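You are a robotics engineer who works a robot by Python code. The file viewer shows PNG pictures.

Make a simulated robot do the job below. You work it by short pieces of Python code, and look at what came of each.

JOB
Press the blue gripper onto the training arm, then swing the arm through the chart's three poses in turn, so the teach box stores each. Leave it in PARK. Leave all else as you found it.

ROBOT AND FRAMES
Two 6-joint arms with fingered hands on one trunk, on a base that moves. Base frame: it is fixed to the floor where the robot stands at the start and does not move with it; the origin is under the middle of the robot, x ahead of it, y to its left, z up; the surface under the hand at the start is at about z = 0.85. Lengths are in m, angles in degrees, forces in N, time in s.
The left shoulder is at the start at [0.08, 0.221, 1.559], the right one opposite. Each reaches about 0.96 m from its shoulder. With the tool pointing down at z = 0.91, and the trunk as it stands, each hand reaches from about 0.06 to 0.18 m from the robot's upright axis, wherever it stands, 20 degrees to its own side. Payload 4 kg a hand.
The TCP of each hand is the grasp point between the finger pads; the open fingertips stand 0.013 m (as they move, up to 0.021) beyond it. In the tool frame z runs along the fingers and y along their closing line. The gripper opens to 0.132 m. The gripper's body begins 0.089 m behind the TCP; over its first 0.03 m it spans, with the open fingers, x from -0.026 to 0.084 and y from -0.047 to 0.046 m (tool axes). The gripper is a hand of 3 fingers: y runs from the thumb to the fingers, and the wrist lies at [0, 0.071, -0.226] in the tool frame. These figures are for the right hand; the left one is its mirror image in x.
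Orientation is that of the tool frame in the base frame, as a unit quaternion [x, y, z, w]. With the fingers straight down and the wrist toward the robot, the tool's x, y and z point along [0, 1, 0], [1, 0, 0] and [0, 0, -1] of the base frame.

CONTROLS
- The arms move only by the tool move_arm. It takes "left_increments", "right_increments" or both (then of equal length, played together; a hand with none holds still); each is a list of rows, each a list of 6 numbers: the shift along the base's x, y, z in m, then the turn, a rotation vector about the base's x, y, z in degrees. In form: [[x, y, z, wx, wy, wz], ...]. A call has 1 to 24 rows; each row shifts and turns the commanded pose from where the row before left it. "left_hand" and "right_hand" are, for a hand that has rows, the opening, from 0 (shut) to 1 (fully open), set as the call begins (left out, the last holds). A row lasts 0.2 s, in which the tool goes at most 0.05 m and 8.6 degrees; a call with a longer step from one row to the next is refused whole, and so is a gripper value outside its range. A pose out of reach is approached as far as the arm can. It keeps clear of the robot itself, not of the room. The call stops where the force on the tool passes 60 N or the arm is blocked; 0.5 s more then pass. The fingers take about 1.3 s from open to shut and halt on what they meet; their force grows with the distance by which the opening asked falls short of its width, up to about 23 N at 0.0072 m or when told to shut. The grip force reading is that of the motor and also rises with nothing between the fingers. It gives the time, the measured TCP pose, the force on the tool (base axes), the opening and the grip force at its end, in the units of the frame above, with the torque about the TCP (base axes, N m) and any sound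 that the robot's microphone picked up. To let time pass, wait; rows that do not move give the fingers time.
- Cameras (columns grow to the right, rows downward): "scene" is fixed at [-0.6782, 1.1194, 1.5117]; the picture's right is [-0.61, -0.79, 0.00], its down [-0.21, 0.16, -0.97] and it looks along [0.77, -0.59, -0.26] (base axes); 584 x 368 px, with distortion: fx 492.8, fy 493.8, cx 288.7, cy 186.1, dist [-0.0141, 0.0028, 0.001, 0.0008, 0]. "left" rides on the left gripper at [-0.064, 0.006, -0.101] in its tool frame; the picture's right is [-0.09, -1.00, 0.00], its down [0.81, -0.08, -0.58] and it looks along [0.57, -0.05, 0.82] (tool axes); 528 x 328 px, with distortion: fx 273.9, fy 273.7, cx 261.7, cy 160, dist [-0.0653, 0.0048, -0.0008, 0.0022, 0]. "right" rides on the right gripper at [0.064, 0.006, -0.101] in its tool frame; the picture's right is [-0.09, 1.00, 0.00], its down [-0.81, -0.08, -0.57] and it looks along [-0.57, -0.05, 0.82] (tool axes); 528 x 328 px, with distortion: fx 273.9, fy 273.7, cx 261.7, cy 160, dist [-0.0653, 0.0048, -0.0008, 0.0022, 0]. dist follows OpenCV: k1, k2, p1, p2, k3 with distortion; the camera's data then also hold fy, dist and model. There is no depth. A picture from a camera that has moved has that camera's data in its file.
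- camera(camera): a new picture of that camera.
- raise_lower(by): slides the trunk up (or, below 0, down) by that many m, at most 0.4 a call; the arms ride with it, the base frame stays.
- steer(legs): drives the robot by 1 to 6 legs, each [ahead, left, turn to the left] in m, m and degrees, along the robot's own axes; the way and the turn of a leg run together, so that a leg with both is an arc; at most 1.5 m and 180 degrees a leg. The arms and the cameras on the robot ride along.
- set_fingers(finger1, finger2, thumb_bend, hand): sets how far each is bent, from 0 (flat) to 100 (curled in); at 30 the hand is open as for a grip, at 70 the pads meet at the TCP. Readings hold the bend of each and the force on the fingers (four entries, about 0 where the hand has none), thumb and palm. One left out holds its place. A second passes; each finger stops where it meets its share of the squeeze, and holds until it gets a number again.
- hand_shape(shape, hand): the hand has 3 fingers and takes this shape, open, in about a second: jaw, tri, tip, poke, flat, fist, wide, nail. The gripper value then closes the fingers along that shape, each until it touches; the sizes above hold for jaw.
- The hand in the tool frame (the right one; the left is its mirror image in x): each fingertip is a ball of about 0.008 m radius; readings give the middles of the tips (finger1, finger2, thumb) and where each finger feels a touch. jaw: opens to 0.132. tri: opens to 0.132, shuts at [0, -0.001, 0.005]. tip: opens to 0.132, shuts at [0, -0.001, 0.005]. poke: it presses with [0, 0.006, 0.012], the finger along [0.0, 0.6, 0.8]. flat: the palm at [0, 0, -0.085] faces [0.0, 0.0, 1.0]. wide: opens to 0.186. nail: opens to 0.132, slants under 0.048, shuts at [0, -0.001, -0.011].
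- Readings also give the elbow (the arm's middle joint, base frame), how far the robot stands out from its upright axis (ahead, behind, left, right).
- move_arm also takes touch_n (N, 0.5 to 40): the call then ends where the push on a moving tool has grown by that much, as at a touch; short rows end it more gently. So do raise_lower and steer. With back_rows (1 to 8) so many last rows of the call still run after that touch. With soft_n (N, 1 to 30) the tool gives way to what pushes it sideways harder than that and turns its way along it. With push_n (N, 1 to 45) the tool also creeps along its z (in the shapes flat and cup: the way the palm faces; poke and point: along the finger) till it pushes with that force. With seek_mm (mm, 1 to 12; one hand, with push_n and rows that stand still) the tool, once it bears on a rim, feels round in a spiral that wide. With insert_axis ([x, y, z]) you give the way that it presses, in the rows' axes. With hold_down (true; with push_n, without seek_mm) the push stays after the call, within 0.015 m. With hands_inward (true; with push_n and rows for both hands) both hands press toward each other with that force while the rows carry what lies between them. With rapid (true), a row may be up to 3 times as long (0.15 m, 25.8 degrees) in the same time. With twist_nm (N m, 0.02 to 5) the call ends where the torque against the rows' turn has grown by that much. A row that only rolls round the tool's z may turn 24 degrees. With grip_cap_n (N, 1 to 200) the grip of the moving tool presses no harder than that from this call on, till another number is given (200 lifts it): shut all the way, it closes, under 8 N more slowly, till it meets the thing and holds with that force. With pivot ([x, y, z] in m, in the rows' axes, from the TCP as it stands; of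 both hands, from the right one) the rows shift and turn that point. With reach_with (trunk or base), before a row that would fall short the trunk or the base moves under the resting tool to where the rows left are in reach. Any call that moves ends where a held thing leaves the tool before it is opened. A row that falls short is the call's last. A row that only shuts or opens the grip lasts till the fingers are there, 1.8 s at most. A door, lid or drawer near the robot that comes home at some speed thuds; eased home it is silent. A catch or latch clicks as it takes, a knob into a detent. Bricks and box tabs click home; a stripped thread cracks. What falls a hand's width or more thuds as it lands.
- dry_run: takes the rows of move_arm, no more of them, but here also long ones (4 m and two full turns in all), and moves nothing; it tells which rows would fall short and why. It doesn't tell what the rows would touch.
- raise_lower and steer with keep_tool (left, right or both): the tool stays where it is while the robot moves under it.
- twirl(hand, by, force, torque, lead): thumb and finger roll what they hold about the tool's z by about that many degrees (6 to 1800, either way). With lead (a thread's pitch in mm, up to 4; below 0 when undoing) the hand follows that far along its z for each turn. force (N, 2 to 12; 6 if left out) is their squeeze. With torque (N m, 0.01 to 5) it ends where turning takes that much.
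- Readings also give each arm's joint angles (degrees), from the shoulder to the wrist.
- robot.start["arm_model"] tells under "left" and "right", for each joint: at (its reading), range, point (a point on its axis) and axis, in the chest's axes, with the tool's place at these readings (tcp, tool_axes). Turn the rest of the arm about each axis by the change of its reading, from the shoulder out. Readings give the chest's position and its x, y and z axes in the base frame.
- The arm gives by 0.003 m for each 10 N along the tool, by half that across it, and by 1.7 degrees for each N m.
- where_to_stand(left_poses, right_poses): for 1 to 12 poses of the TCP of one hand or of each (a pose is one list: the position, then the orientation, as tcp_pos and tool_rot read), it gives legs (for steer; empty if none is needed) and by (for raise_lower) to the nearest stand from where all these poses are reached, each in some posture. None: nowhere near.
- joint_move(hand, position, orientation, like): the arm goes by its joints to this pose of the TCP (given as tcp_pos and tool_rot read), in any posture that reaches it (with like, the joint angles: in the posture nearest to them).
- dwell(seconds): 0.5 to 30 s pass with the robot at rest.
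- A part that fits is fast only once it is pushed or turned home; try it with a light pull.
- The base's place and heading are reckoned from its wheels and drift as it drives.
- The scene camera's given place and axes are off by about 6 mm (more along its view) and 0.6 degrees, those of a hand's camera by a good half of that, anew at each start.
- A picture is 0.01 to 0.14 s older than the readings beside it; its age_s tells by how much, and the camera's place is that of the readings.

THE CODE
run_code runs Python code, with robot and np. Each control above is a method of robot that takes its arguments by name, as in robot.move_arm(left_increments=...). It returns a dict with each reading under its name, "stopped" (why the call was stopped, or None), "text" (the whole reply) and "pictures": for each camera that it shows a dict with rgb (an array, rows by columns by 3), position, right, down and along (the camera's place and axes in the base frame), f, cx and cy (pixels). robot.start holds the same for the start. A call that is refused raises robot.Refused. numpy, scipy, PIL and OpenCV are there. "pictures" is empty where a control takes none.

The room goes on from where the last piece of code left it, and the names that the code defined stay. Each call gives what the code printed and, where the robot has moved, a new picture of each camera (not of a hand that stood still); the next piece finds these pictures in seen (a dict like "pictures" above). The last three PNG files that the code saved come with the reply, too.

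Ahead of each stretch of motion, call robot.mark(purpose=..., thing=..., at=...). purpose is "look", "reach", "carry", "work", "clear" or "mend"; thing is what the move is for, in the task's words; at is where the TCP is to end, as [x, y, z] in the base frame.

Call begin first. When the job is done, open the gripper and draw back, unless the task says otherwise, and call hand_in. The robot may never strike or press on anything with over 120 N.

Request:
begin()

```text
The code runs in /workdir/runs/start0.
clock: 0.0
left_tcp_pos: [0.6671, 0.1454, 1.0361]
left_tool_rot: [0.707, 0.707, 0.0, 0.0]
left_ft_force: [-0.1, 0.9, 0.4]
left_ft_torque: [0.01, -0.02, 0.03]
left_opening: 0.1322
left_finger_force: 0.0
left_shape: jaw
left_bend: [30.0, 30.0, 30.0]
left_finger forces: [0.1, 0.0, 0.2, 0.0, 0.1, 0.1]
left_fingertips: [[-0.0116, 0.0739, 0.0048], [0.0124, 0.074, 0.0045], [-0.0008, -0.0751, 0.0038]]
left_joint angles: [-6.6, 58.8, 0.0, 14.6, 4.6, -113.1, 6.9]
left_elbow: [0.4187, 0.181, 1.3973]
right_tcp_pos: [0.6007, -0.2215, 0.9421]
right_tool_rot: [0.707, 0.707, 0.0, -0.001]
right_ft_force: [0.1, -0.1, -0.4]
right_ft_torque: [-0.01, -0.01, -0.01]
right_opening: 0.132
right_finger_force: 0.1
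right_shape: jaw
right_bend: [30.0, 30.0, 30.0]
right_finger forces: [0.0, 0.1, 0.1, 0.0, 0.0, 0.0]
right_fingertips: [[0.0119, 0.0736, 0.0054], [-0.012, 0.0742, 0.0052], [-0.0001, -0.0744, 0.0032]]
right_joint angles: [0.0, 38.7, 0.0, 37.3, 0.0, -115.9, 0.0]
right_elbow: [0.3439, -0.2217, 1.2886]
trunk travel left (down, up): [-0.811, 0.029]
robot x, y, heading: [0.002, 0.002, 0.1]
stands out: [0.796, 0.29, 0.3, 0.293]
chest position: [0.0063, 0.0003, 1.5585]
chest axes: [[1.0, 0.0, -0.0039], [0.0, 1.0, 0.0002], [0.0039, -0.0002, 1.0]]
at 0 s; pictures: scene, right, left
```

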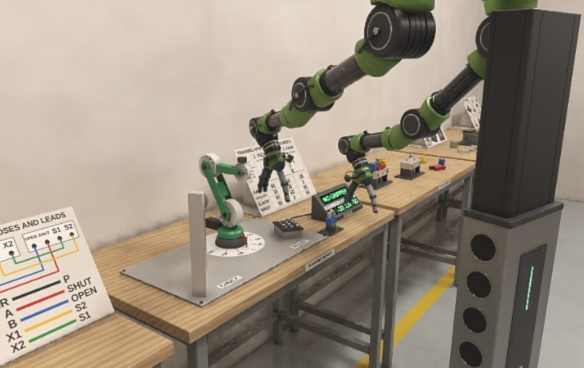

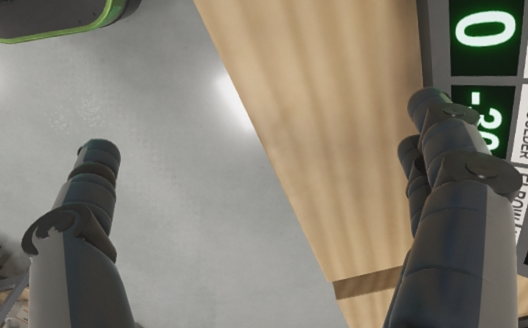

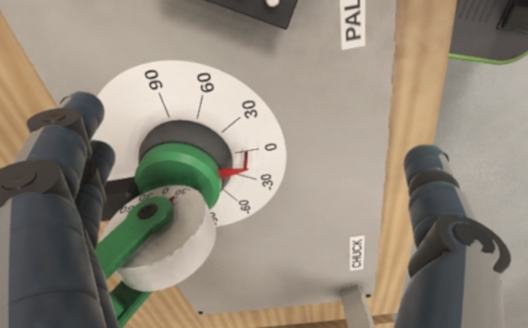

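```python
from PIL import Image
import cv2, os
print(robot.start.keys())
P=robot.start['pictures']
for k,v in P.items():
    print(k,{a:b for a,b in v.items() if a!='rgb'})
def save(img,name,box=None,s=3):
    im=Image.fromarray(img)
    if box: im=im.crop(box)
    im=im.resize((int(im.width*s),int(im.height*s)),Image.LANCZOS)
    im.save(name)
save(P['scene']['rgb'],'a.png',(160,120,400,310),6)
save(P['scene']['rgb'],'b.png',None,2.5)
print(robot.start['arm_model'])
print(os.getcwd())
```

```text
dict_keys(['stopped', 'text', 'clock', 'left_tcp_pos', 'left_tool_rot', 'left_ft_force', 'left_ft_torque', 'left_opening', 'left_finger_force', 'left_shape', 'left_bend', 'left_finger forces', 'left_fingertips', 'left_joint angles', 'left_elbow', 'right_tcp_pos', 'right_tool_rot', 'right_ft_force', 'right_ft_torque', 'right_opening', 'right_finger_force', 'right_shape', 'right_bend', 'right_finger forces', 'right_fingertips', 'right_joint angles', 'right_elbow', 'trunk travel left (down, up)', 'robot x, y, heading', 'stands out', 'chest position', 'chest axes', 'pictures', 'arm_model'])
scene {'position': array([-0.6782,  1.1194,  1.5117]), 'right': array([-0.6091, -0.7931,  0.    ]), 'down': array([-0.2068,  0.1589, -0.9654]), 'along': array([ 0.7656, -0.588 , -0.2608]), 'f': 492.8, 'cx': 288.7, 'cy': 186.1, 'fy': 493.8, 'dist': array([-0.0141,  0.0028,  0.001 ,  0.0008,  0.    ]), 'model': 'radial', 'age_s': 0.115}
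right {'position': array([ 0.6061, -0.1565,  1.0435]), 'right': array([ 0.9958, -0.0916, -0.0016]), 'down': array([-0.074 , -0.8145,  0.5753]), 'along': array([-0.054 , -0.5728, -0.818 ]), 'f': 273.9, 'cx': 261.7, 'cy': 160.0, 'fy': 273.7, 'dist': array([-0.0653,  0.0048, -0.0008,  0.0022,  0.    ]), 'model': 'radial', 'age_s': 0.021}
left {'position': array([0.6732, 0.0824, 1.1361]), 'right': array([-0.9957, -0.0923, -0.001 ]), 'down': array([-0.076 ,  0.8137,  0.5763]), 'along': array([-0.0524,  0.5739, -0.8173]), 'f': 273.9, 'cx': 261.7, 'cy': 160.0, 'fy': 273.7, 'dist': array([-0.0653,  0.0048, -0.0008,  0.0022,  0.    ]), 'model': 'radial', 'age_s': 0.027}
{'left': {'at': [-6.58, 58.84, 0.0, 14.63, 4.58, -113.08, 6.86], 'range': [[-107.0, 107.0], [-66.0, 124.0], [0.0, 0.0], [2.0, 147.0], [-164.0, 164.0], [-115.0, 115.0], [-172.0, 172.0]], 'point': [[0.0735, 0.2212, 0.104], [0.0739, 0.2212, 0.0004], [0.1698, 0.2101, -0.0574], [0.4128, 0.1821, -0.1598], [0.5066, 0.1713, -0.227], [0.7283, 0.1457, -0.2923], [0.6837, 0.1457, -0.3462]], 'axis': [[-0.0039, 0.0002, 1.0], [-0.1146, -0.9934, -0.0002], [0.0, 0.0, 0.0], [-0.1146, -0.9934, -0.0002], [-0.9534, 0.11, 0.2808], [-0.092, -0.9928, 0.0764], [0.638, 0.0001, 0.7701]], 'slides': [False, False, False, False, False, False, False], 'tcp': [0.6591, 0.1457, -0.5184], 'tool_axes': [[0.0001, 1.0, -0.0002], [1.0, -0.0001, 0.0063], [0.0063, -0.0002, -1.0]]}, 'right': {'at': [0.0, 38.72, 0.0, 37.35, 0.0, -115.92, 0.0], 'range': [[-107.0, 107.0], [-66.0, 124.0], [0.0, 0.0], [2.0, 147.0], [-164.0, 164.0], [-115.0, 115.0], [-172.0, 172.0]], 'point': [[0.0735, -0.2205, 0.1041], [0.0739, -0.2205, 0.0005], [0.1447, -0.2205, -0.087], [0.3392, -0.2206, -0.2673], [0.4365, -0.2206, -0.3301], [0.6624, -0.2206, -0.3852], [0.6178, -0.2206, -0.4391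]], 'axis': [[0.0039, -0.0002, -1.0], [-0.0001, -1.0, 0.0002], [0.0, 0.0, 0.0], [-0.0001, -1.0, 0.0002], [0.9715, -0.0001, -0.237], [0.0, -1.0, 0.0003], [-0.6378, -0.0002, -0.7702]], 'slides': [False, False, False, False, False, False, False], 'tcp': [0.5932, -0.2207, -0.6113], 'tool_axes': [[0.0, 1.0, -0.0003], [1.0, 0.0, 0.0065], [0.0065, -0.0003, -1.0]]}}
/workdir/runs/start0
at 0 s; pictures: a.png, b.png
```

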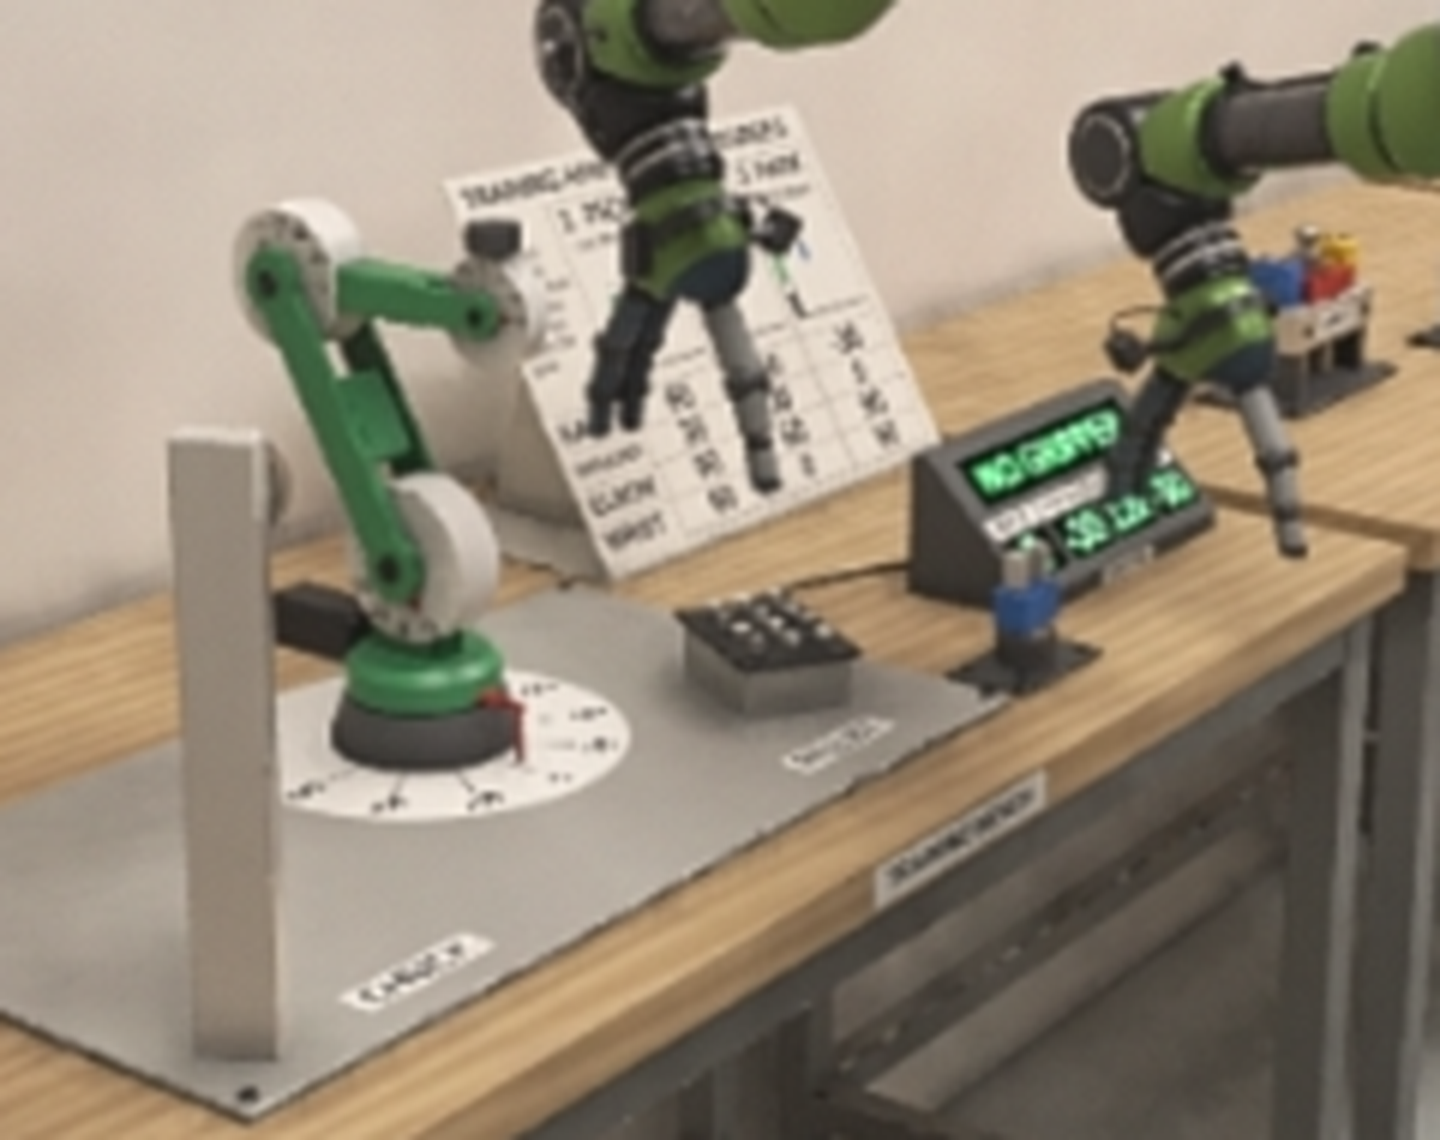

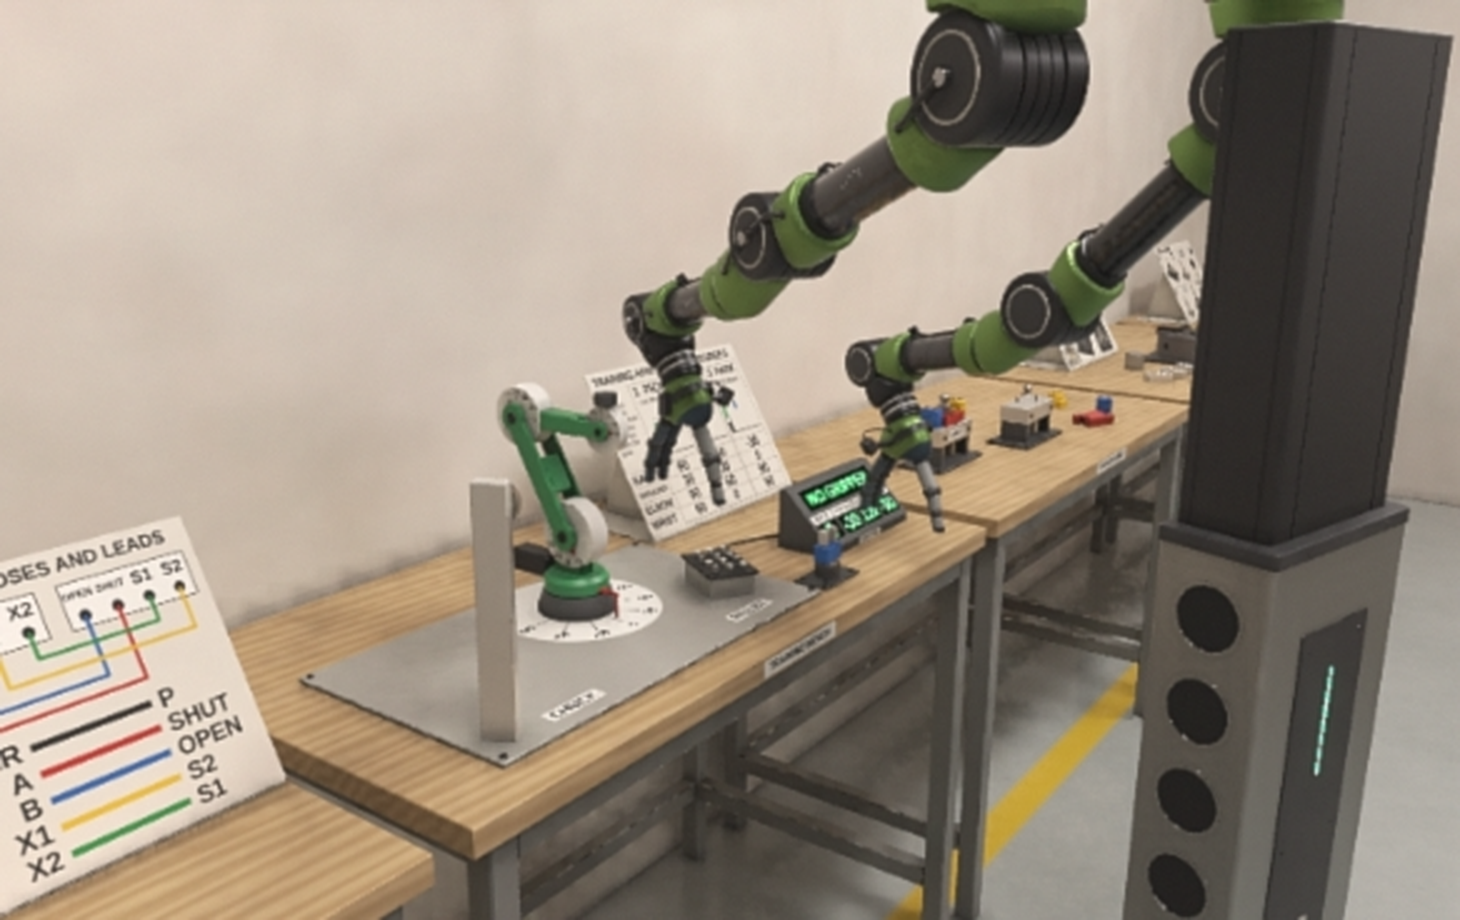

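```python
from scipy.spatial.transform import Rotation as Rot
def Kof(p): return np.array([[p['f'],0,p['cx']],[0,p.get('fy',p['f']),p['cy']],[0,0,1.]])
def Rof(p): 
    M=np.array([p['right'],p['down'],p['along']]).T
    U,S,Vt=np.linalg.svd(M); return U@Vt
def ray(p,u,v):
    x=cv2.undistortPoints(np.array([[[u,v]]],float),Kof(p),np.array(p['dist']))[0,0]
    d=Rof(p)@np.array([x[0],x[1],1]); return d/np.linalg.norm(d)
def onz(p,u,v,z):
    d=ray(p,u,v); o=np.array(p['position']); return o+d*(z-o[2])/d[2]
def proj(p,X):
    X=np.atleast_2d(np.array(X,float)); Xc=(X-np.array(p['position']))@Rof(p)
    uv,_=cv2.projectPoints(Xc,np.zeros(3),np.zeros(3),Kof(p),np.array(p['dist']))
    return uv[:,0]
def tri(obs):
    A=np.zeros((3,3));b=np.zeros(3)
    for p,u,v in obs:
        d=ray(p,u,v);M=np.eye(3)-np.outer(d,d);A+=M;b+=M@np.array(p['position'])
    X=np.linalg.solve(A,b)
    return X,[np.round(proj(p,X)[0]-[u,v],1) for p,u,v in obs]
def avg(cam,n=6):
    ps=[robot.camera(camera=cam)['pictures'][cam] for i in range(n)]
    q=dict(ps[-1]); q['rgb']=np.mean([p['rgb'].astype(float) for p in ps],0).round().astype(np.uint8); return q
def grid(p,name,box=None,s=4,step=20):
    img=p['rgb'] if isinstance(p,dict) else p
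    if box is None: box=(0,0,img.shape[1],img.shape[0])
    im=Image.fromarray(img).crop(box); im=im.resize((int(im.width*s),int(im.height*s)),Image.BICUBIC)
    a=np.array(im)
    for x in range((box[0]//step+1)*step,box[2],step):
        X=int((x-box[0]+.5)*s); cv2.line(a,(X,0),(X,10),(255,0,255),1); cv2.putText(a,str(x),(X-12,22),0,.4,(255,0,255),1)
        for y in range((box[1]//step+1)*step,box[3],step):
            Y=int((y-box[1]+.5)*s); cv2.circle(a,(X,Y),1,(255,0,255),-1)
    for y in range((box[1]//step+1)*step,box[3],step):
        Y=int((y-box[1]+.5)*s); cv2.line(a,(0,Y),(10,Y),(255,0,255),1); cv2.putText(a,str(y),(12,Y+4),0,.4,(255,0,255),1)
    Image.fromarray(a).save(name)
S0=avg('scene');L0=avg('left');R0=avg('right')
grid(S0,'a.png',(180,130,380,270),7,10)
grid(L0,'b.png',None,2.5)
grid(R0,'c.png',None,2.5)
for n,(u,v) in dict(plateFL=(202,305),plateBL=(121,272),plateBR=(255,217),plateFR=(329,236),dial=(231,244),benchFL=(189,334),benchFR=(394,210),grip=(331,230),post=(199,296)).items():
    print(n,onz(S0,u,v,.85).round(3))
```

```text
plateFL [0.426 0.57  0.85 ]
plateBL [0.768 0.672 0.85 ]
plateBR [0.958 0.04  0.85 ]
plateFR [ 0.605 -0.057  0.85 ]
dial [0.76  0.276 0.85 ]
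benchFL [0.316 0.663 0.85 ]
benchFR [ 0.668 -0.494  0.85 ]
grip [ 0.649 -0.106  0.85 ]
post [0.477 0.552 0.85 ]
at 0 s; pictures: a.png, b.png, c.png
```

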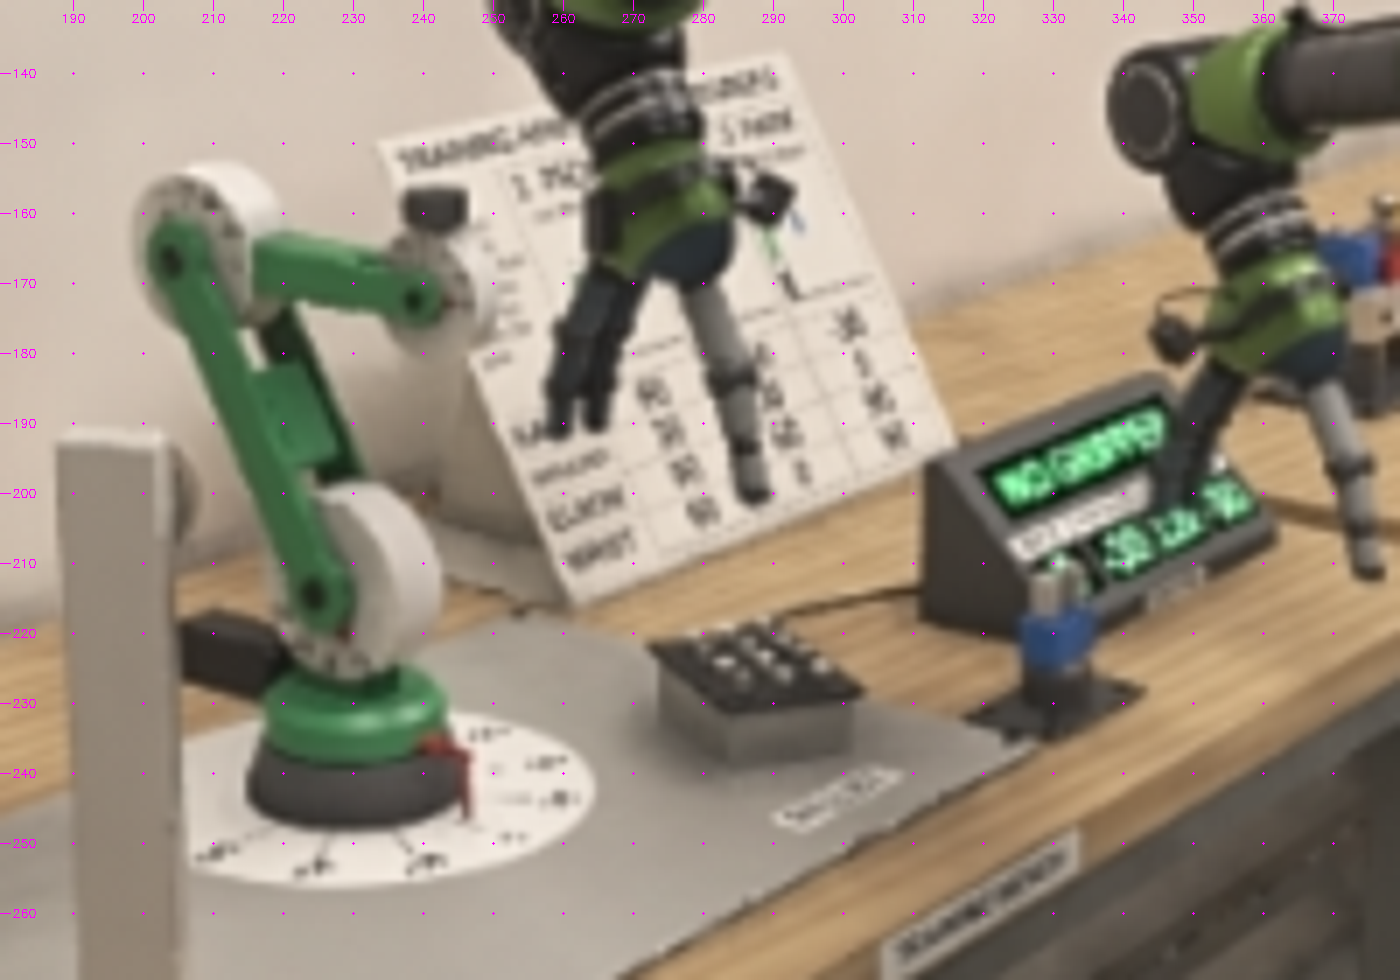

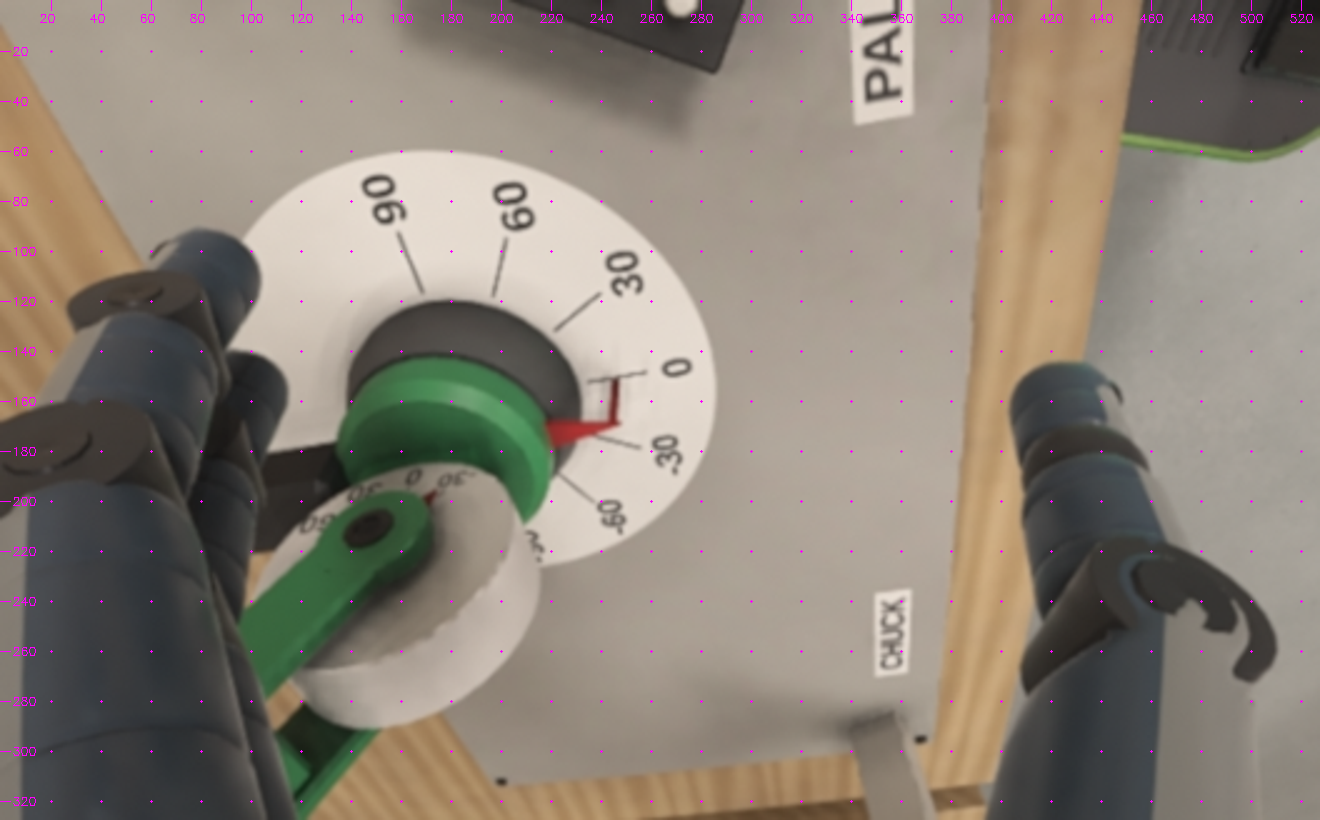

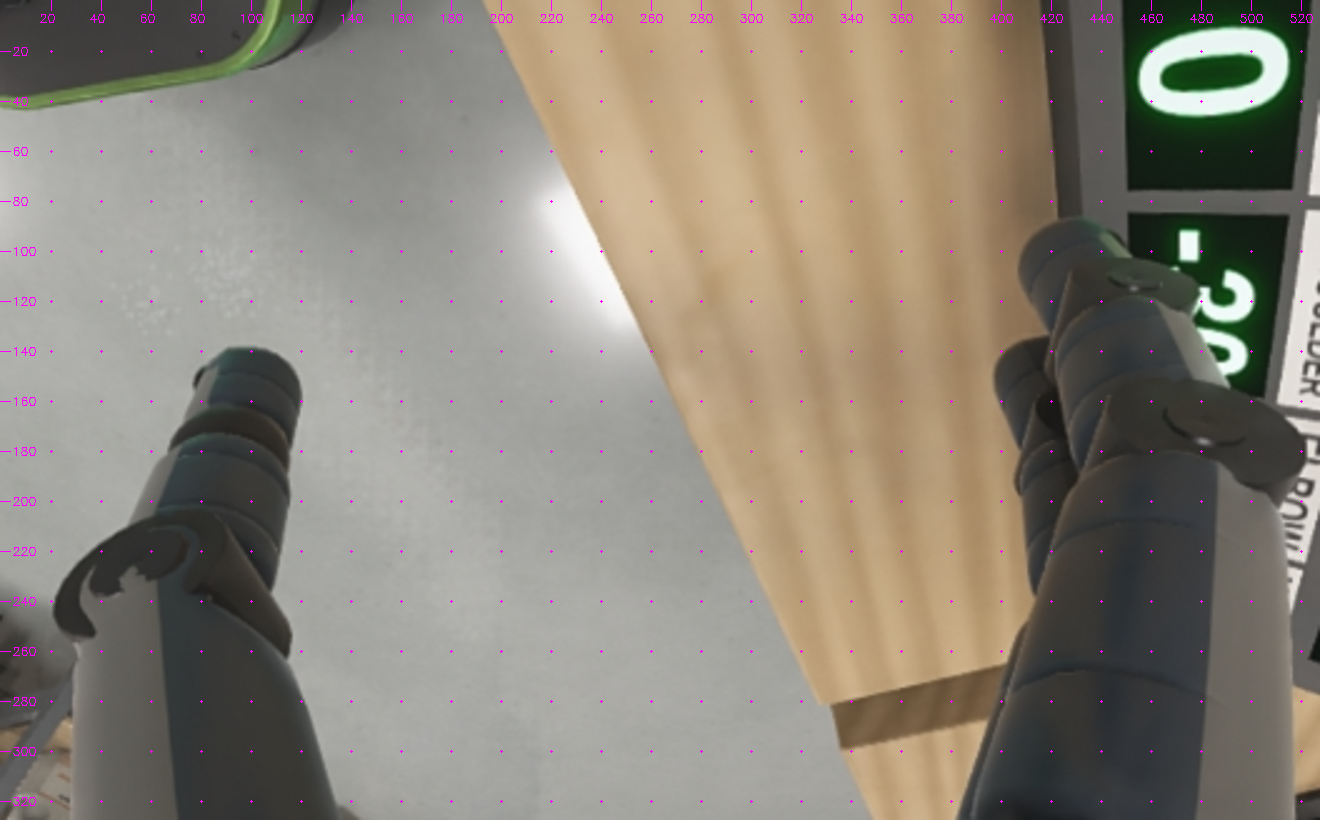

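```python
grid(S0,'a.png',(110,230,290,320),7,10)
grid(S0,'b.png',(300,180,380,250),14,5)
grid(S0,'c.png',(185,145,265,260),9,5)
print(tri([(S0,201.3,302.3),(L0,367.5,295)]))
print(tri([(S0,123.5,271),(L0,200,312)]))
print(tri([(S0,229.5,282),(L0,356,252.5)]))
print(tri([(S0,246,246),(L0,246,151)]))
for n,(u,v) in dict(t90=(168.5,116.5),t90o=(159,92),t60=(197,118),t60o=(202,94.5),t30=(221,131.5),t30o=(240,116.5),t0=(234.5,152),t0o=(258,148.5),tm30o=(255.5,178.5),tm60o=(238,203)).items():
    print(n,onz(L0,u,v,.853).round(4))
```

```text
(array([0.42095673, 0.57460263, 0.86249013]), [array([-0.4, -0.2]), array([ 0.4, -0.5])])
(array([0.74760374, 0.6716956 , 0.86253432]), [array([-0.4, -0.6]), array([ 0.6, -0.9])])
(array([0.4833852 , 0.4479924 , 0.85982799]), [array([-0.1, -0. ]), array([ 0.1, -0.1])])
(array([0.67675283, 0.26343142, 0.86485381]), [array([0.5, 0.2]), array([-1.1,  1.2])])
t90 [0.7674 0.2303 0.853 ]
t90o [0.7751 0.2013 0.853 ]
t60 [0.7345 0.2294 0.853 ]
t60o [0.7279 0.2003 0.853 ]
t30 [0.7068 0.2446 0.853 ]
t30o [0.6853 0.2231 0.853 ]
t0 [0.6898 0.2722 0.853 ]
t0o [0.6612 0.2644 0.853 ]
tm30o [0.6605 0.3119 0.853 ]
tm60o [0.6818 0.3592 0.853 ]
at 0 s; pictures: a.png, b.png, c.png
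```

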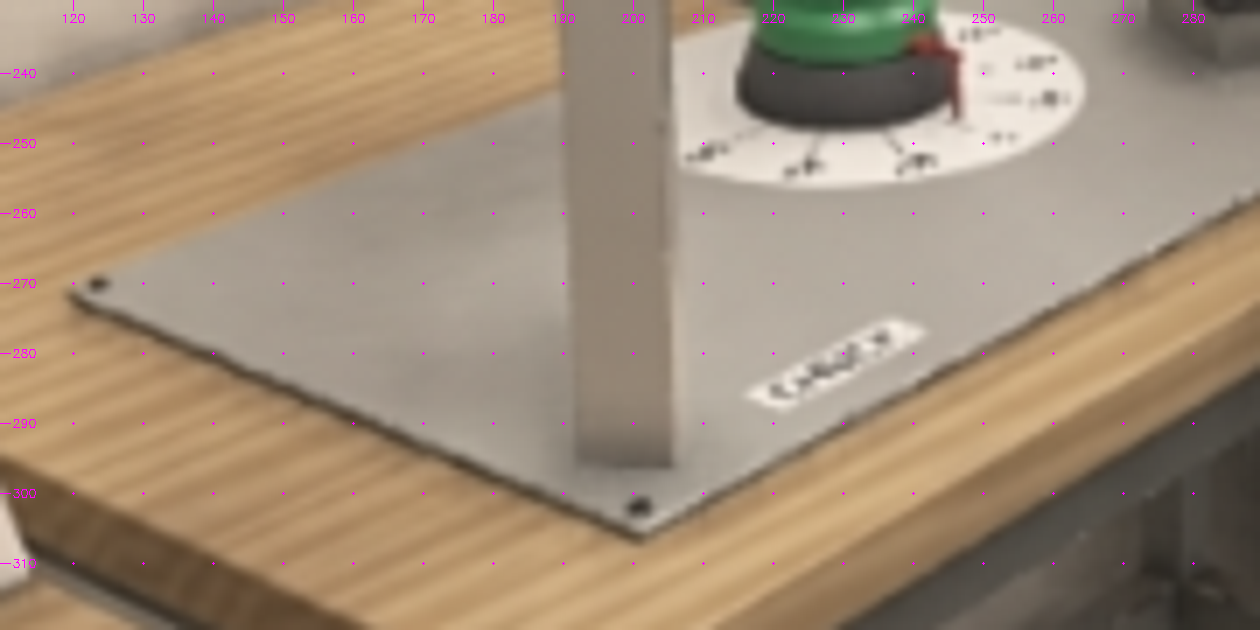

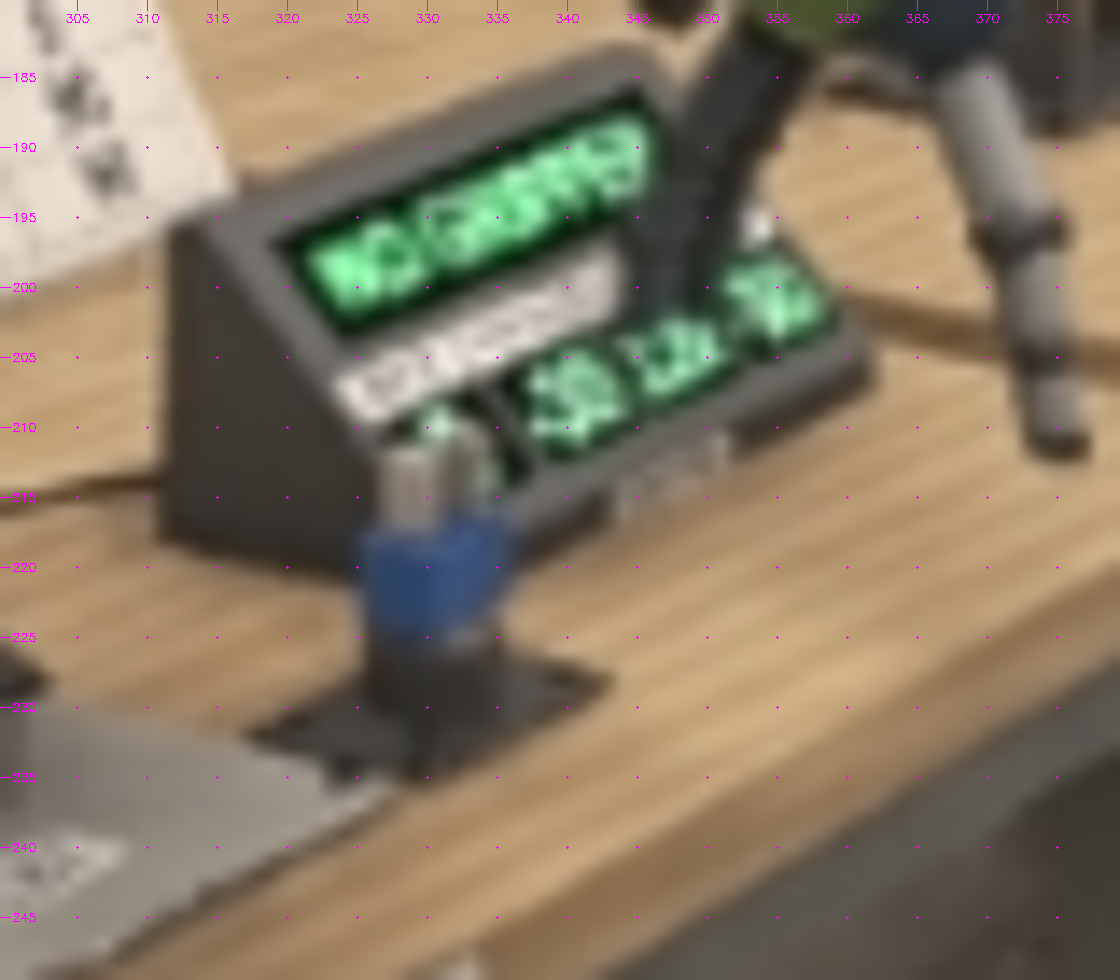

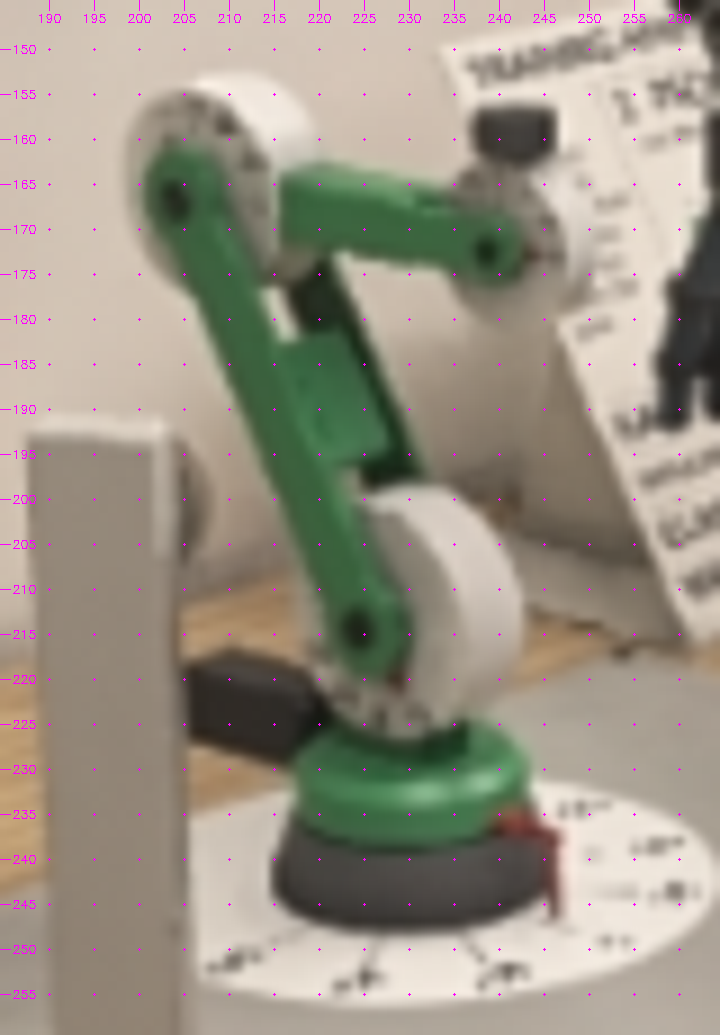

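```python
np.set_printoptions(precision=4,suppress=True,linewidth=160)
zp=.86
pts=np.array([onz(L0,u,v,zp)[:2] for u,v in [(159,92),(202,94.5),(240,116.5),(258,148.5),(255.5,178.5),(238,203)]])
A=np.c_[2*pts,np.ones(len(pts))]; c=np.linalg.lstsq(A,(pts**2).sum(1),rcond=None)[0]
print('centre',c[:2],np.sqrt(c[2]+c[0]**2+c[1]**2),np.degrees(np.arctan2(*(pts-c[:2]).T[::-1])))
B=np.array([c[0],c[1],zp]); psi=np.radians(16)
av=np.array([np.cos(psi),np.sin(psi),0]); lv=np.array([-np.sin(psi),np.cos(psi),0]); zv=np.array([0,0,1.])
def onpl(p,u,v,P0,n):
    d=ray(p,u,v); o=np.array(p['position']); return o+d*((P0-o)@n)/(d@n)
def bl(X): return np.array([(X-B)@av,(X-B)@lv,X[2]])
for off in (.02,.028):
  for n,(u,v) in dict(sh=(224.4,214.4),el=(204,166.7),wr=(238.6,172.5)).items():
    print(off,n,bl(onpl(S0,u,v,B+lv*off,lv)))
  print('L sh',bl(onpl(L0,147,210.3,B-lv*off,lv)))
print('flange',bl(onpl(S0,241.7,157,B,lv)),onpl(S0,241.7,157,B,lv))
for n,(u,v) in dict(chBL=(262,216),chBR=(316.5,194),standc=(330,231),boxBL=(311,218.5),boxFR=(362,207)).items():
    X=onz(S0,u,v,.858); print(n,X,bl(X))
AM=robot.start['arm_model']
def fk(h,q,chest=None,full=False):
    m=AM[h]; R=np.eye(3); t=np.zeros(3); pts=[]
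    for i in range(7):
        ax=np.array(m['axis'][i]); p=np.array(m['point'][i]); pts.append(R@p+t)
        if np.linalg.norm(ax)<.5: continue
        Ri=Rot.from_rotvec(ax/np.linalg.norm(ax)*np.radians(q[i]-m['at'][i])).as_matrix()
        t=t+R@(p-Ri@p); R=R@Ri
    T=R@np.array(m['tcp'])+t; Rt=R@np.array(m['tool_axes']).T
    cp,cR=chest if chest is not None else CH
    out=(cR@T+cp,cR@Rt)
    return out+([cR@p+cp for p in pts],) if full else out
CH=(np.array(robot.start['chest position']),np.array(robot.start['chest axes']).T)
for h in('left','right'): print(fk(h,robot.start[h+'_joint angles']))
```

```text
centre [0.7498 0.2876] 0.09281902853781404 [ -75.727  -104.4412 -133.6192 -162.5793  168.1721  136.5169]
0.02 sh [0.0013 0.02   0.9716]
0.02 el [0.0918 0.02   1.1286]
0.02 wr [-0.0705  0.02    1.131 ]
L sh [ 0.0057 -0.02    0.9623]
0.028 sh [-0.0065  0.028   0.9753]
0.028 el [0.0833 0.028  1.1312]
0.028 wr [-0.0778  0.028   1.1335]
L sh [-0.0012 -0.028   0.9712]
flange [-0.0679  0.      1.1793] [0.6846 0.2689 1.1793]
chBL [0.9315 0.0231 0.858 ] [ 0.1017 -0.3044  0.858 ]
chBR [ 1.0445 -0.3719  0.858 ] [ 0.1014 -0.7152  0.858 ]
standc [ 0.6267 -0.0809  0.858 ] [-0.2199 -0.3203  0.858 ]
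boxBL [ 0.783  -0.1178  0.858 ] [-0.0799 -0.3989  0.858 ]
boxFR [ 0.7658 -0.396   0.858 ] [-0.1731 -0.6615  0.858 ]
(array([0.6627, 0.146 , 1.037 ]), array([[-0.0002,  1.    ,  0.0008],
       [ 1.    ,  0.0002,  0.0003],
       [ 0.0003,  0.0008, -1.    ]]))
(array([ 0.5967, -0.2203,  0.9444]), array([[-0.    ,  1.    ,  0.0017],
       [ 1.    , -0.    , -0.0001],
       [-0.0001,  0.0017, -1.    ]]))
at 0 s; pictures: none, as the robot has not moved
```

```python
from scipy.optimize import least_squares
IDX=[0,1,3,4,5,6]
def ik(h,p,R,q0=None,dz=0,chest=None):
    m=AM[h]; lo=np.array([m['range'][i][0] for i in IDX])-1.0; hi=np.array([m['range'][i][1] for i in IDX])+1.0
    ch=chest if chest is not None else (CH[0]+[0,0,dz],CH[1])
    def full(x):
        q=np.zeros(7); q[IDX]=x; return q
    def f(x):
        T,Rt=fk(h,full(x),ch); return np.r_[(T-p)*100,Rot.from_matrix(Rt@R.T).as_rotvec()*30]
    x0=np.clip(np.array(q0,float)[IDX],lo+.1,hi-.1)
    s=least_squares(f,x0,bounds=(lo,hi),max_nfev=60)
    return full(s.x),np.linalg.norm(s.fun)
def ikall(h,p,R,dz=0,chest=None):
    out=[]
    for j4,j5,j6 in [(0,-90,0),(80,-70,90),(-80,-70,-90),(80,-70,-90),(-80,-70,90),(0,-50,160),(0,-50,-160),(120,70,0),(-120,70,0),(0,50,0)]:
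        q,e=ik(h,p,R,[0,40,0,50,j4,j5,j6],dz,chest)
        if e<.2 and not any(np.abs(q-o).max()<3 for o in out): out.append(q)
    return [o.round().astype(int).tolist() for o in out]
R0m=np.array([[0,1,0],[1,0,0],[0,0,-1.]]).T
def rz(d): return Rot.from_euler('z',d,degrees=True).as_matrix()
def rax(ax,d): return Rot.from_rotvec(np.array(ax)/np.linalg.norm(ax)*np.radians(d)).as_matrix()
G=np.array([.627,-.081,.91]); F=np.array([.684,.268,1.195])
for h in('right','left'):
  for yaw in (16,196):
    for tilt in(-45,-20,0,20,45):
        R=rax(av,tilt)@rz(yaw)@R0m
        print(h,yaw,tilt,ikall(h,G,R),'|',ikall(h,F,R))
  for yaw in (106,-74):
    for tilt in(0,30,60):
        R=rax(lv,-tilt)@rz(yaw)@R0m
        print(h,yaw,tilt,ikall(h,G,R),'|',ikall(h,F,R))
```

```text
right 16 -45 [] | []
right 16 -20 [] | []
right 16 0 [] | []
right 16 20 [] | []
right 16 45 [] | []
right 196 -45 [[-32, 31, 0, 33, 112, 49, 41], [-32, 31, 0, 33, -68, -49, -139]] | []
right 196 -20 [[-23, 21, 0, 59, -29, -43, -165], [-23, 21, 0, 59, 151, 43, 15]] | []
right 196 0 [] | []
right 196 20 [[-5, 22, 0, 57, 32, -45, 160], [-5, 22, 0, 57, -148, 45, -20]] | [[-35, 58, 0, 40, 2, -55, -154]]
right 196 45 [[4, 35, 0, 25, -109, 50, -47], [4, 35, 0, 25, 71, -50, 133]] | [[-29, 51, 0, 45, 32, -47, -161], [-29, 51, 0, 45, -148, 47, 19]]
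right 106 0 [[-21, 37, 0, 35, -41, -79, -74], [-21, 37, 0, 35, 139, 79, 106]] | []
right 106 30 [[-23, 13, 0, 66, -49, -65, -57], [-23, 13, 0, 66, 131, 65, 123]] | []
right 106 60 [[-24, 5, 0, 63, -79, -48, -10], [-24, 5, 0, 62, 101, 48, 170]] | [[-52, 46, 0, 47, -67, -82, -27], [-52, 46, 0, 47, 113, 82, 153]]
right -74 0 [[-7, 38, 0, 32, 40, -80, 70], [-7, 38, 0, 32, -140, 80, -110]] | []
right -74 30 [[-5, 14, 0, 65, 49, -68, 53], [-5, 14, 0, 65, -131, 68, -127]] | [[-37, 48, 0, 57, 30, -67, 98], [-37, 48, 0, 57, -150, 67, -82]]
right -74 60 [[-3, 6, 0, 61, 78, -53, 8], [-3, 6, 0, 61, -102, 53, -172]] | [[-40, 32, 0, 73, 28, -42, 81], [-40, 32, 0, 73, -152, 42, -99]]
left 16 -45 [] | []
left 16 -20 [] | []
left 16 0 [] | []
left 16 20 [] | []
left 16 45 [] | []
left 196 -45 [[-21, 18, 0, 53, 10, -14, -134]] | [[20, 26, 0, 90, 38, -72, -164], [20, 26, 0, 90, -142, 72, 16]]
left 196 -20 [[-28, 26, 0, 51, -25, -38, -114], [-28, 26, 0, 51, 155, 38, 66]] | [[11, 30, 0, 94, 12, -81, -165]]
left 196 0 [[-34, 41, 0, 26, -42, -48, -107], [-34, 53, 0, 1, 128, 39, 88], [-34, 41, 0, 26, 138, 48, 73]] | [[3, 32, 0, 92, -8, -85, -169]]
left 196 20 [] | [[-5, 34, 0, 85, -28, -85, -173], [-5, 34, 0, 85, 152, 85, 7]]
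left 196 45 [] | [[-12, 37, 0, 71, 128, 83, 6]]
left 106 0 [[-24, 41, 0, 26, 42, -48, 106], [-24, 53, 0, 1, -128, 39, -88], [-24, 41, 0, 26, -138, 48, -74], [-24, 53, 0, 1, 52, -39, 92]] | [[11, 41, 0, 76, 42, -107, 112], [11, 41, 0, 76, -138, 107, -68]]
left 106 30 [[-32, 22, 0, 55, 17, -29, 116], [-32, 22, 0, 55, -163, 29, -64]] | [[10, 23, 0, 102, 37, -90, 97], [10, 23, 0, 102, -143, 90, -83]]
left 106 60 [[-40, 20, 0, 42, 65, 12, 51], [-40, 20, 0, 42, -115, -12, -129]] | [[9, 6, 0, 110, 39, -60, 72], [9, 6, 0, 110, -141, 60, -108]]
left -74 0 [] | []
left -74 30 [] | [[-6, 27, 0, 94, -50, -104, -78], [-6, 27, 0, 94, 130, 104, 102]]
left -74 60 [] | [[-10, 12, 0, 103, -61, -83, -51], [-10, 12, 0, 103, 119, 83, 129]]
at 0 s; pictures: none, as the robot has not moved
```

```python
from scipy.spatial.transform import Slerp
def W(a,l,z): return np.array([B[0],B[1],0])+a*av+l*lv+z*zv
last=dict(robot.start)
def pose(h): return np.array(last[h+'_tcp_pos']),Rot.from_quat(last[h+'_tool_rot']).as_matrix()
def rows_from(poses):
    out=[]
    for (p0,Ra),(p1,Rb) in zip(poses[:-1],poses[1:]):
        out.append(np.r_[p1-p0,np.degrees(Rot.from_matrix(Rb@Ra.T).as_rotvec())].tolist())
    return out
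def bez(ps,t):
    ps=[np.array(p,float) for p in ps]
    while len(ps)>1: ps=[(1-t)*a+t*b for a,b in zip(ps[:-1],ps[1:])]
    return ps[0]
def curve(ps,Rs,n=None,step=.035,ang=7.5):
    sl=Slerp(np.linspace(0,1,len(Rs)),Rot.from_matrix(Rs))
    N=n or 1
    while True:
        ts=np.linspace(0,1,N+1); po=[(bez(ps,t),sl(t).as_matrix()) for t in ts]
        r=np.array(rows_from(po))
        if n or (np.linalg.norm(r[:,:3],axis=1).max()<=step and np.linalg.norm(r[:,3:],axis=1).max()<=ang): return po
        N+=1
def track(h,poses,q=None,dz=0):
    q=np.array(last[h+'_joint angles'] if q is None else q,float); o=[]
    ch=(np.array(last['chest position'])+[0,0,dz],np.array(last['chest axes']).T)
    for p,R in poses:
        q,e=ik(h,p,R,q,chest=ch); o.append(np.r_[q[IDX].round(),round(e,1)])
    return np.array(o)
def Rside(tilt,base=0): return rz(base)@rax(lv,-tilt)@rz(-74)@R0m
p0,Ra=pose('right')
pl=W(-.16,-.42,1.10)
po=curve([p0,p0+[0,0,.12],pl],[Ra,Rside(95)])
print(len(po)); print(track('right',po))
print(robot.dry_run(right_increments=rows_from(po))['text'])
```

```text
17
[[   0.    41.    33.    -0.  -114.    -0.     0. ]
 [   2.    36.    43.     5.  -116.    -0.     0.8]
 [   5.    33.    51.    11.  -116.     0.     1.6]
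 [   7.    29.    59.    17.  -116.     2.     1.8]
 [   9.    25.    67.    23.  -116.     3.     1.5]
 [  11.    22.    72.    29.  -116.     5.     0.7]
 [  13.    20.    76.    35.  -115.     6.     0. ]
 [  15.    18.    78.    41.  -112.     7.     0. ]
 [  16.    16.    80.    47.  -108.     7.     0. ]
 [  17.    15.    81.    52.  -103.     7.     0. ]
 [  17.    13.    81.    58.   -98.     6.     0. ]
 [  17.    12.    80.    63.   -93.     4.     0. ]
 [  17.    11.    78.    69.   -88.     2.     0. ]
 [  16.    10.    76.    76.   -82.    -2.     0. ]
 [  14.    10.    73.    83.   -76.    -7.     0. ]
 [  12.    11.    69.    91.   -71.   -13.     0. ]
 [   9.    12.    63.   100.   -67.   -20.     0. ]]
right hand would fall short: row 1, 2, 3, 4, 5, 6, 7, 8 (row 1: joint 5 at its end (1 is at the shoulder); short by 0.015 m and 7.0 degrees; another posture of the arm reaches the last pose; with reach_with the robot looks for a place from which the rows are in reach)
right fingertips at the last pose, as now bent (base frame): [[0.734, -0.23, 1.114], [0.736, -0.229, 1.09], [0.693, -0.086, 1.102]]
at 0 s; pictures: scene
```

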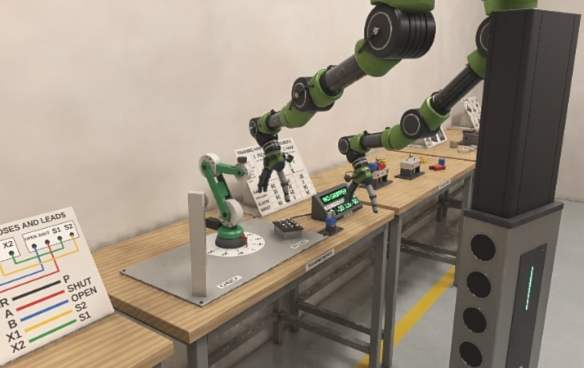

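```python
def chest(): return (np.array(last['chest position']),np.array(last['chest axes']).T)
def jpath(h,p1,R1,qseed=None,lift=np.zeros(3),step=.04,ang=7.8,n=None,start=None):
    p0,Ra=pose(h) if start is None else start[:2]; ch=chest()
    qa,_=ik(h,p0,Ra,last[h+'_joint angles'] if start is None else start[2],chest=ch)
    qb,e=ik(h,p1,R1,qa if qseed is None else qseed,chest=ch)
    assert e<.3,(e,qb)
    N=n or 2
    while True:
        po=[]
        for t in np.linspace(0,1,N+1):
            T,R=fk(h,qa+(qb-qa)*t,ch); U,_,Vt=np.linalg.svd(R); po.append((T+np.array(lift)*4*t*(1-t),U@Vt))
        po[0]=(p0,Ra); po[-1]=(np.array(p1),R1)
        r=np.array(rows_from(po))
        if n or (np.linalg.norm(r[:,:3],axis=1).max()<=step and np.linalg.norm(r[:,3:],axis=1).max()<=ang): return po
        N+=1
po=jpath('right',pl,Rside(95),[9,12,0,63,100,-67,-20],lift=[-.02,0,.03])
tips=np.array(last['right_fingertips'])
for p,R in po: print(bl(p),[bl(p+R@t).round(3) for t in tips[[0,2]]])
print(track('right',po)[:5])
print(robot.dry_run(right_increments=rows_from(po))['text'])
```

```text
[-0.2837 -0.4483  0.9421] [array([-0.21 , -0.457,  0.937]), array([-0.355, -0.428,  0.939])]
[-0.2771 -0.4266  0.9397] [array([-0.203, -0.437,  0.94 ]), array([-0.348, -0.404,  0.933])]
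[-0.2689 -0.406   0.9403] [array([-0.195, -0.419,  0.946]), array([-0.338, -0.38 ,  0.929])]
[-0.2594 -0.3871  0.944 ] [array([-0.187, -0.403,  0.954]), array([-0.326, -0.358,  0.93 ])]
[-0.2489 -0.3704  0.9505] [array([-0.179, -0.391,  0.966]), array([-0.313, -0.337,  0.933])]
[-0.2377 -0.3563  0.9595] [array([-0.17 , -0.381,  0.979]), array([-0.299, -0.319,  0.939])]
[-0.2261 -0.3452  0.9707] [array([-0.162, -0.375,  0.994]), array([-0.283, -0.303,  0.949])]
[-0.2146 -0.3373  0.9837] [array([-0.154, -0.373,  1.01 ]), array([-0.267, -0.29 ,  0.96 ])]
[-0.2035 -0.333   0.9981] [array([-0.147, -0.374,  1.026]), array([-0.251, -0.281,  0.974])]
[-0.193  -0.3322  1.0133] [array([-0.142, -0.379,  1.042]), array([-0.235, -0.276,  0.99 ])]
[-0.1836 -0.3351  1.0289] [array([-0.138, -0.387,  1.058]), array([-0.22 , -0.274,  1.007])]
[-0.1754 -0.3416  1.0442] [array([-0.137, -0.399,  1.073]), array([-0.205, -0.277,  1.024])]
[-0.1687 -0.3516  1.0589] [array([-0.136, -0.413,  1.086]), array([-0.192, -0.283,  1.041])]
[-0.1638 -0.3647  1.0722] [array([-0.138, -0.431,  1.097]), array([-0.181, -0.294,  1.058])]
[-0.1606 -0.3807  1.0838] [array([-0.142, -0.45 ,  1.105]), array([-0.171, -0.308,  1.074])]
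[-0.1594 -0.3993  1.0932] [array([-0.148, -0.471,  1.11 ]), array([-0.163, -0.325,  1.088])]
[-0.16 -0.42  1.1 ] [array([-0.156, -0.494,  1.112]), array([-0.157, -0.346,  1.1  ])]
[[   0.   41.   33.   -0. -114.   -0.    0.]
 [   1.   37.   41.    6. -114.   -1.    0.]
 [   1.   33.   46.   13. -113.   -1.    0.]
 [   2.   31.   50.   20. -112.   -2.    0.]
 [   2.   28.   54.   26. -109.   -2.    0.]]
every row is in reach
right fingertips at the last pose, as now bent (base frame): [[0.733, -0.23, 1.114], [0.735, -0.229, 1.09], [0.693, -0.086, 1.102]]
at 0 s; pictures: scene
```

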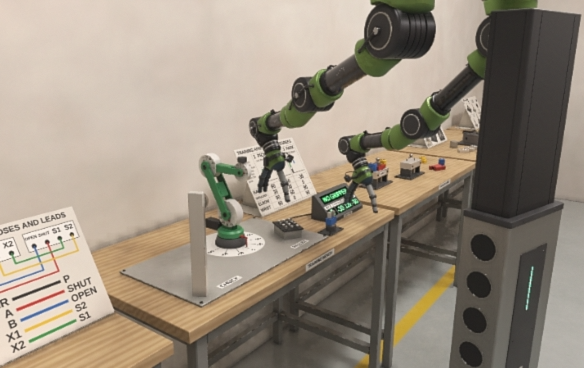

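```python
po=jpath('right',pl,Rside(95),[9,12,0,63,100,-67,-20],lift=-.02*av-.04*lv+.06*zv)
t=robot.dry_run(right_increments=rows_from(po))['text']; print(t)
def brief(r,hs=('left','right')):
    print('stopped:',r['stopped'],'clock',r['clock'])
    for h in hs:
        print(h,'pos',r[h+'_tcp_pos'],'bench',bl(np.array(r[h+'_tcp_pos'])),'F',r[h+'_ft_force'],'T',r[h+'_ft_torque'],'open',r[h+'_opening'],r[h+'_finger_force'],'q',r[h+'_joint angles'])
    for ln in r['text'].split('\n'):
        if not ln.startswith(('left_','right_','clock','trunk','robot x','stands','chest')): print('  >',ln)
def go(**kw):
    r=robot.move_arm(**kw); last.update(r); brief(r,[h for h in('left','right') if h+'_increments' in kw]); return r
if 'every row' in t:
    robot.mark(purpose='look',thing='chart',at=pl.tolist())
    r=go(right_increments=rows_from(po))
    R1=avg('right',8); save(R1['rgb'],'a.png',None,3)
```

```text
right hand would fall short: row 1 (row 1: joint 5 at its end (1 is at the shoulder); short by 0.007 m and 4.0 degrees; another posture of the arm reaches the last pose; with reach_with the robot looks for a place from which the rows are in reach)
right fingertips at the last pose, as now bent (base frame): [[0.734, -0.23, 1.114], [0.736, -0.229, 1.09], [0.693, -0.086, 1.102]]
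at 0 s; pictures: scene
```

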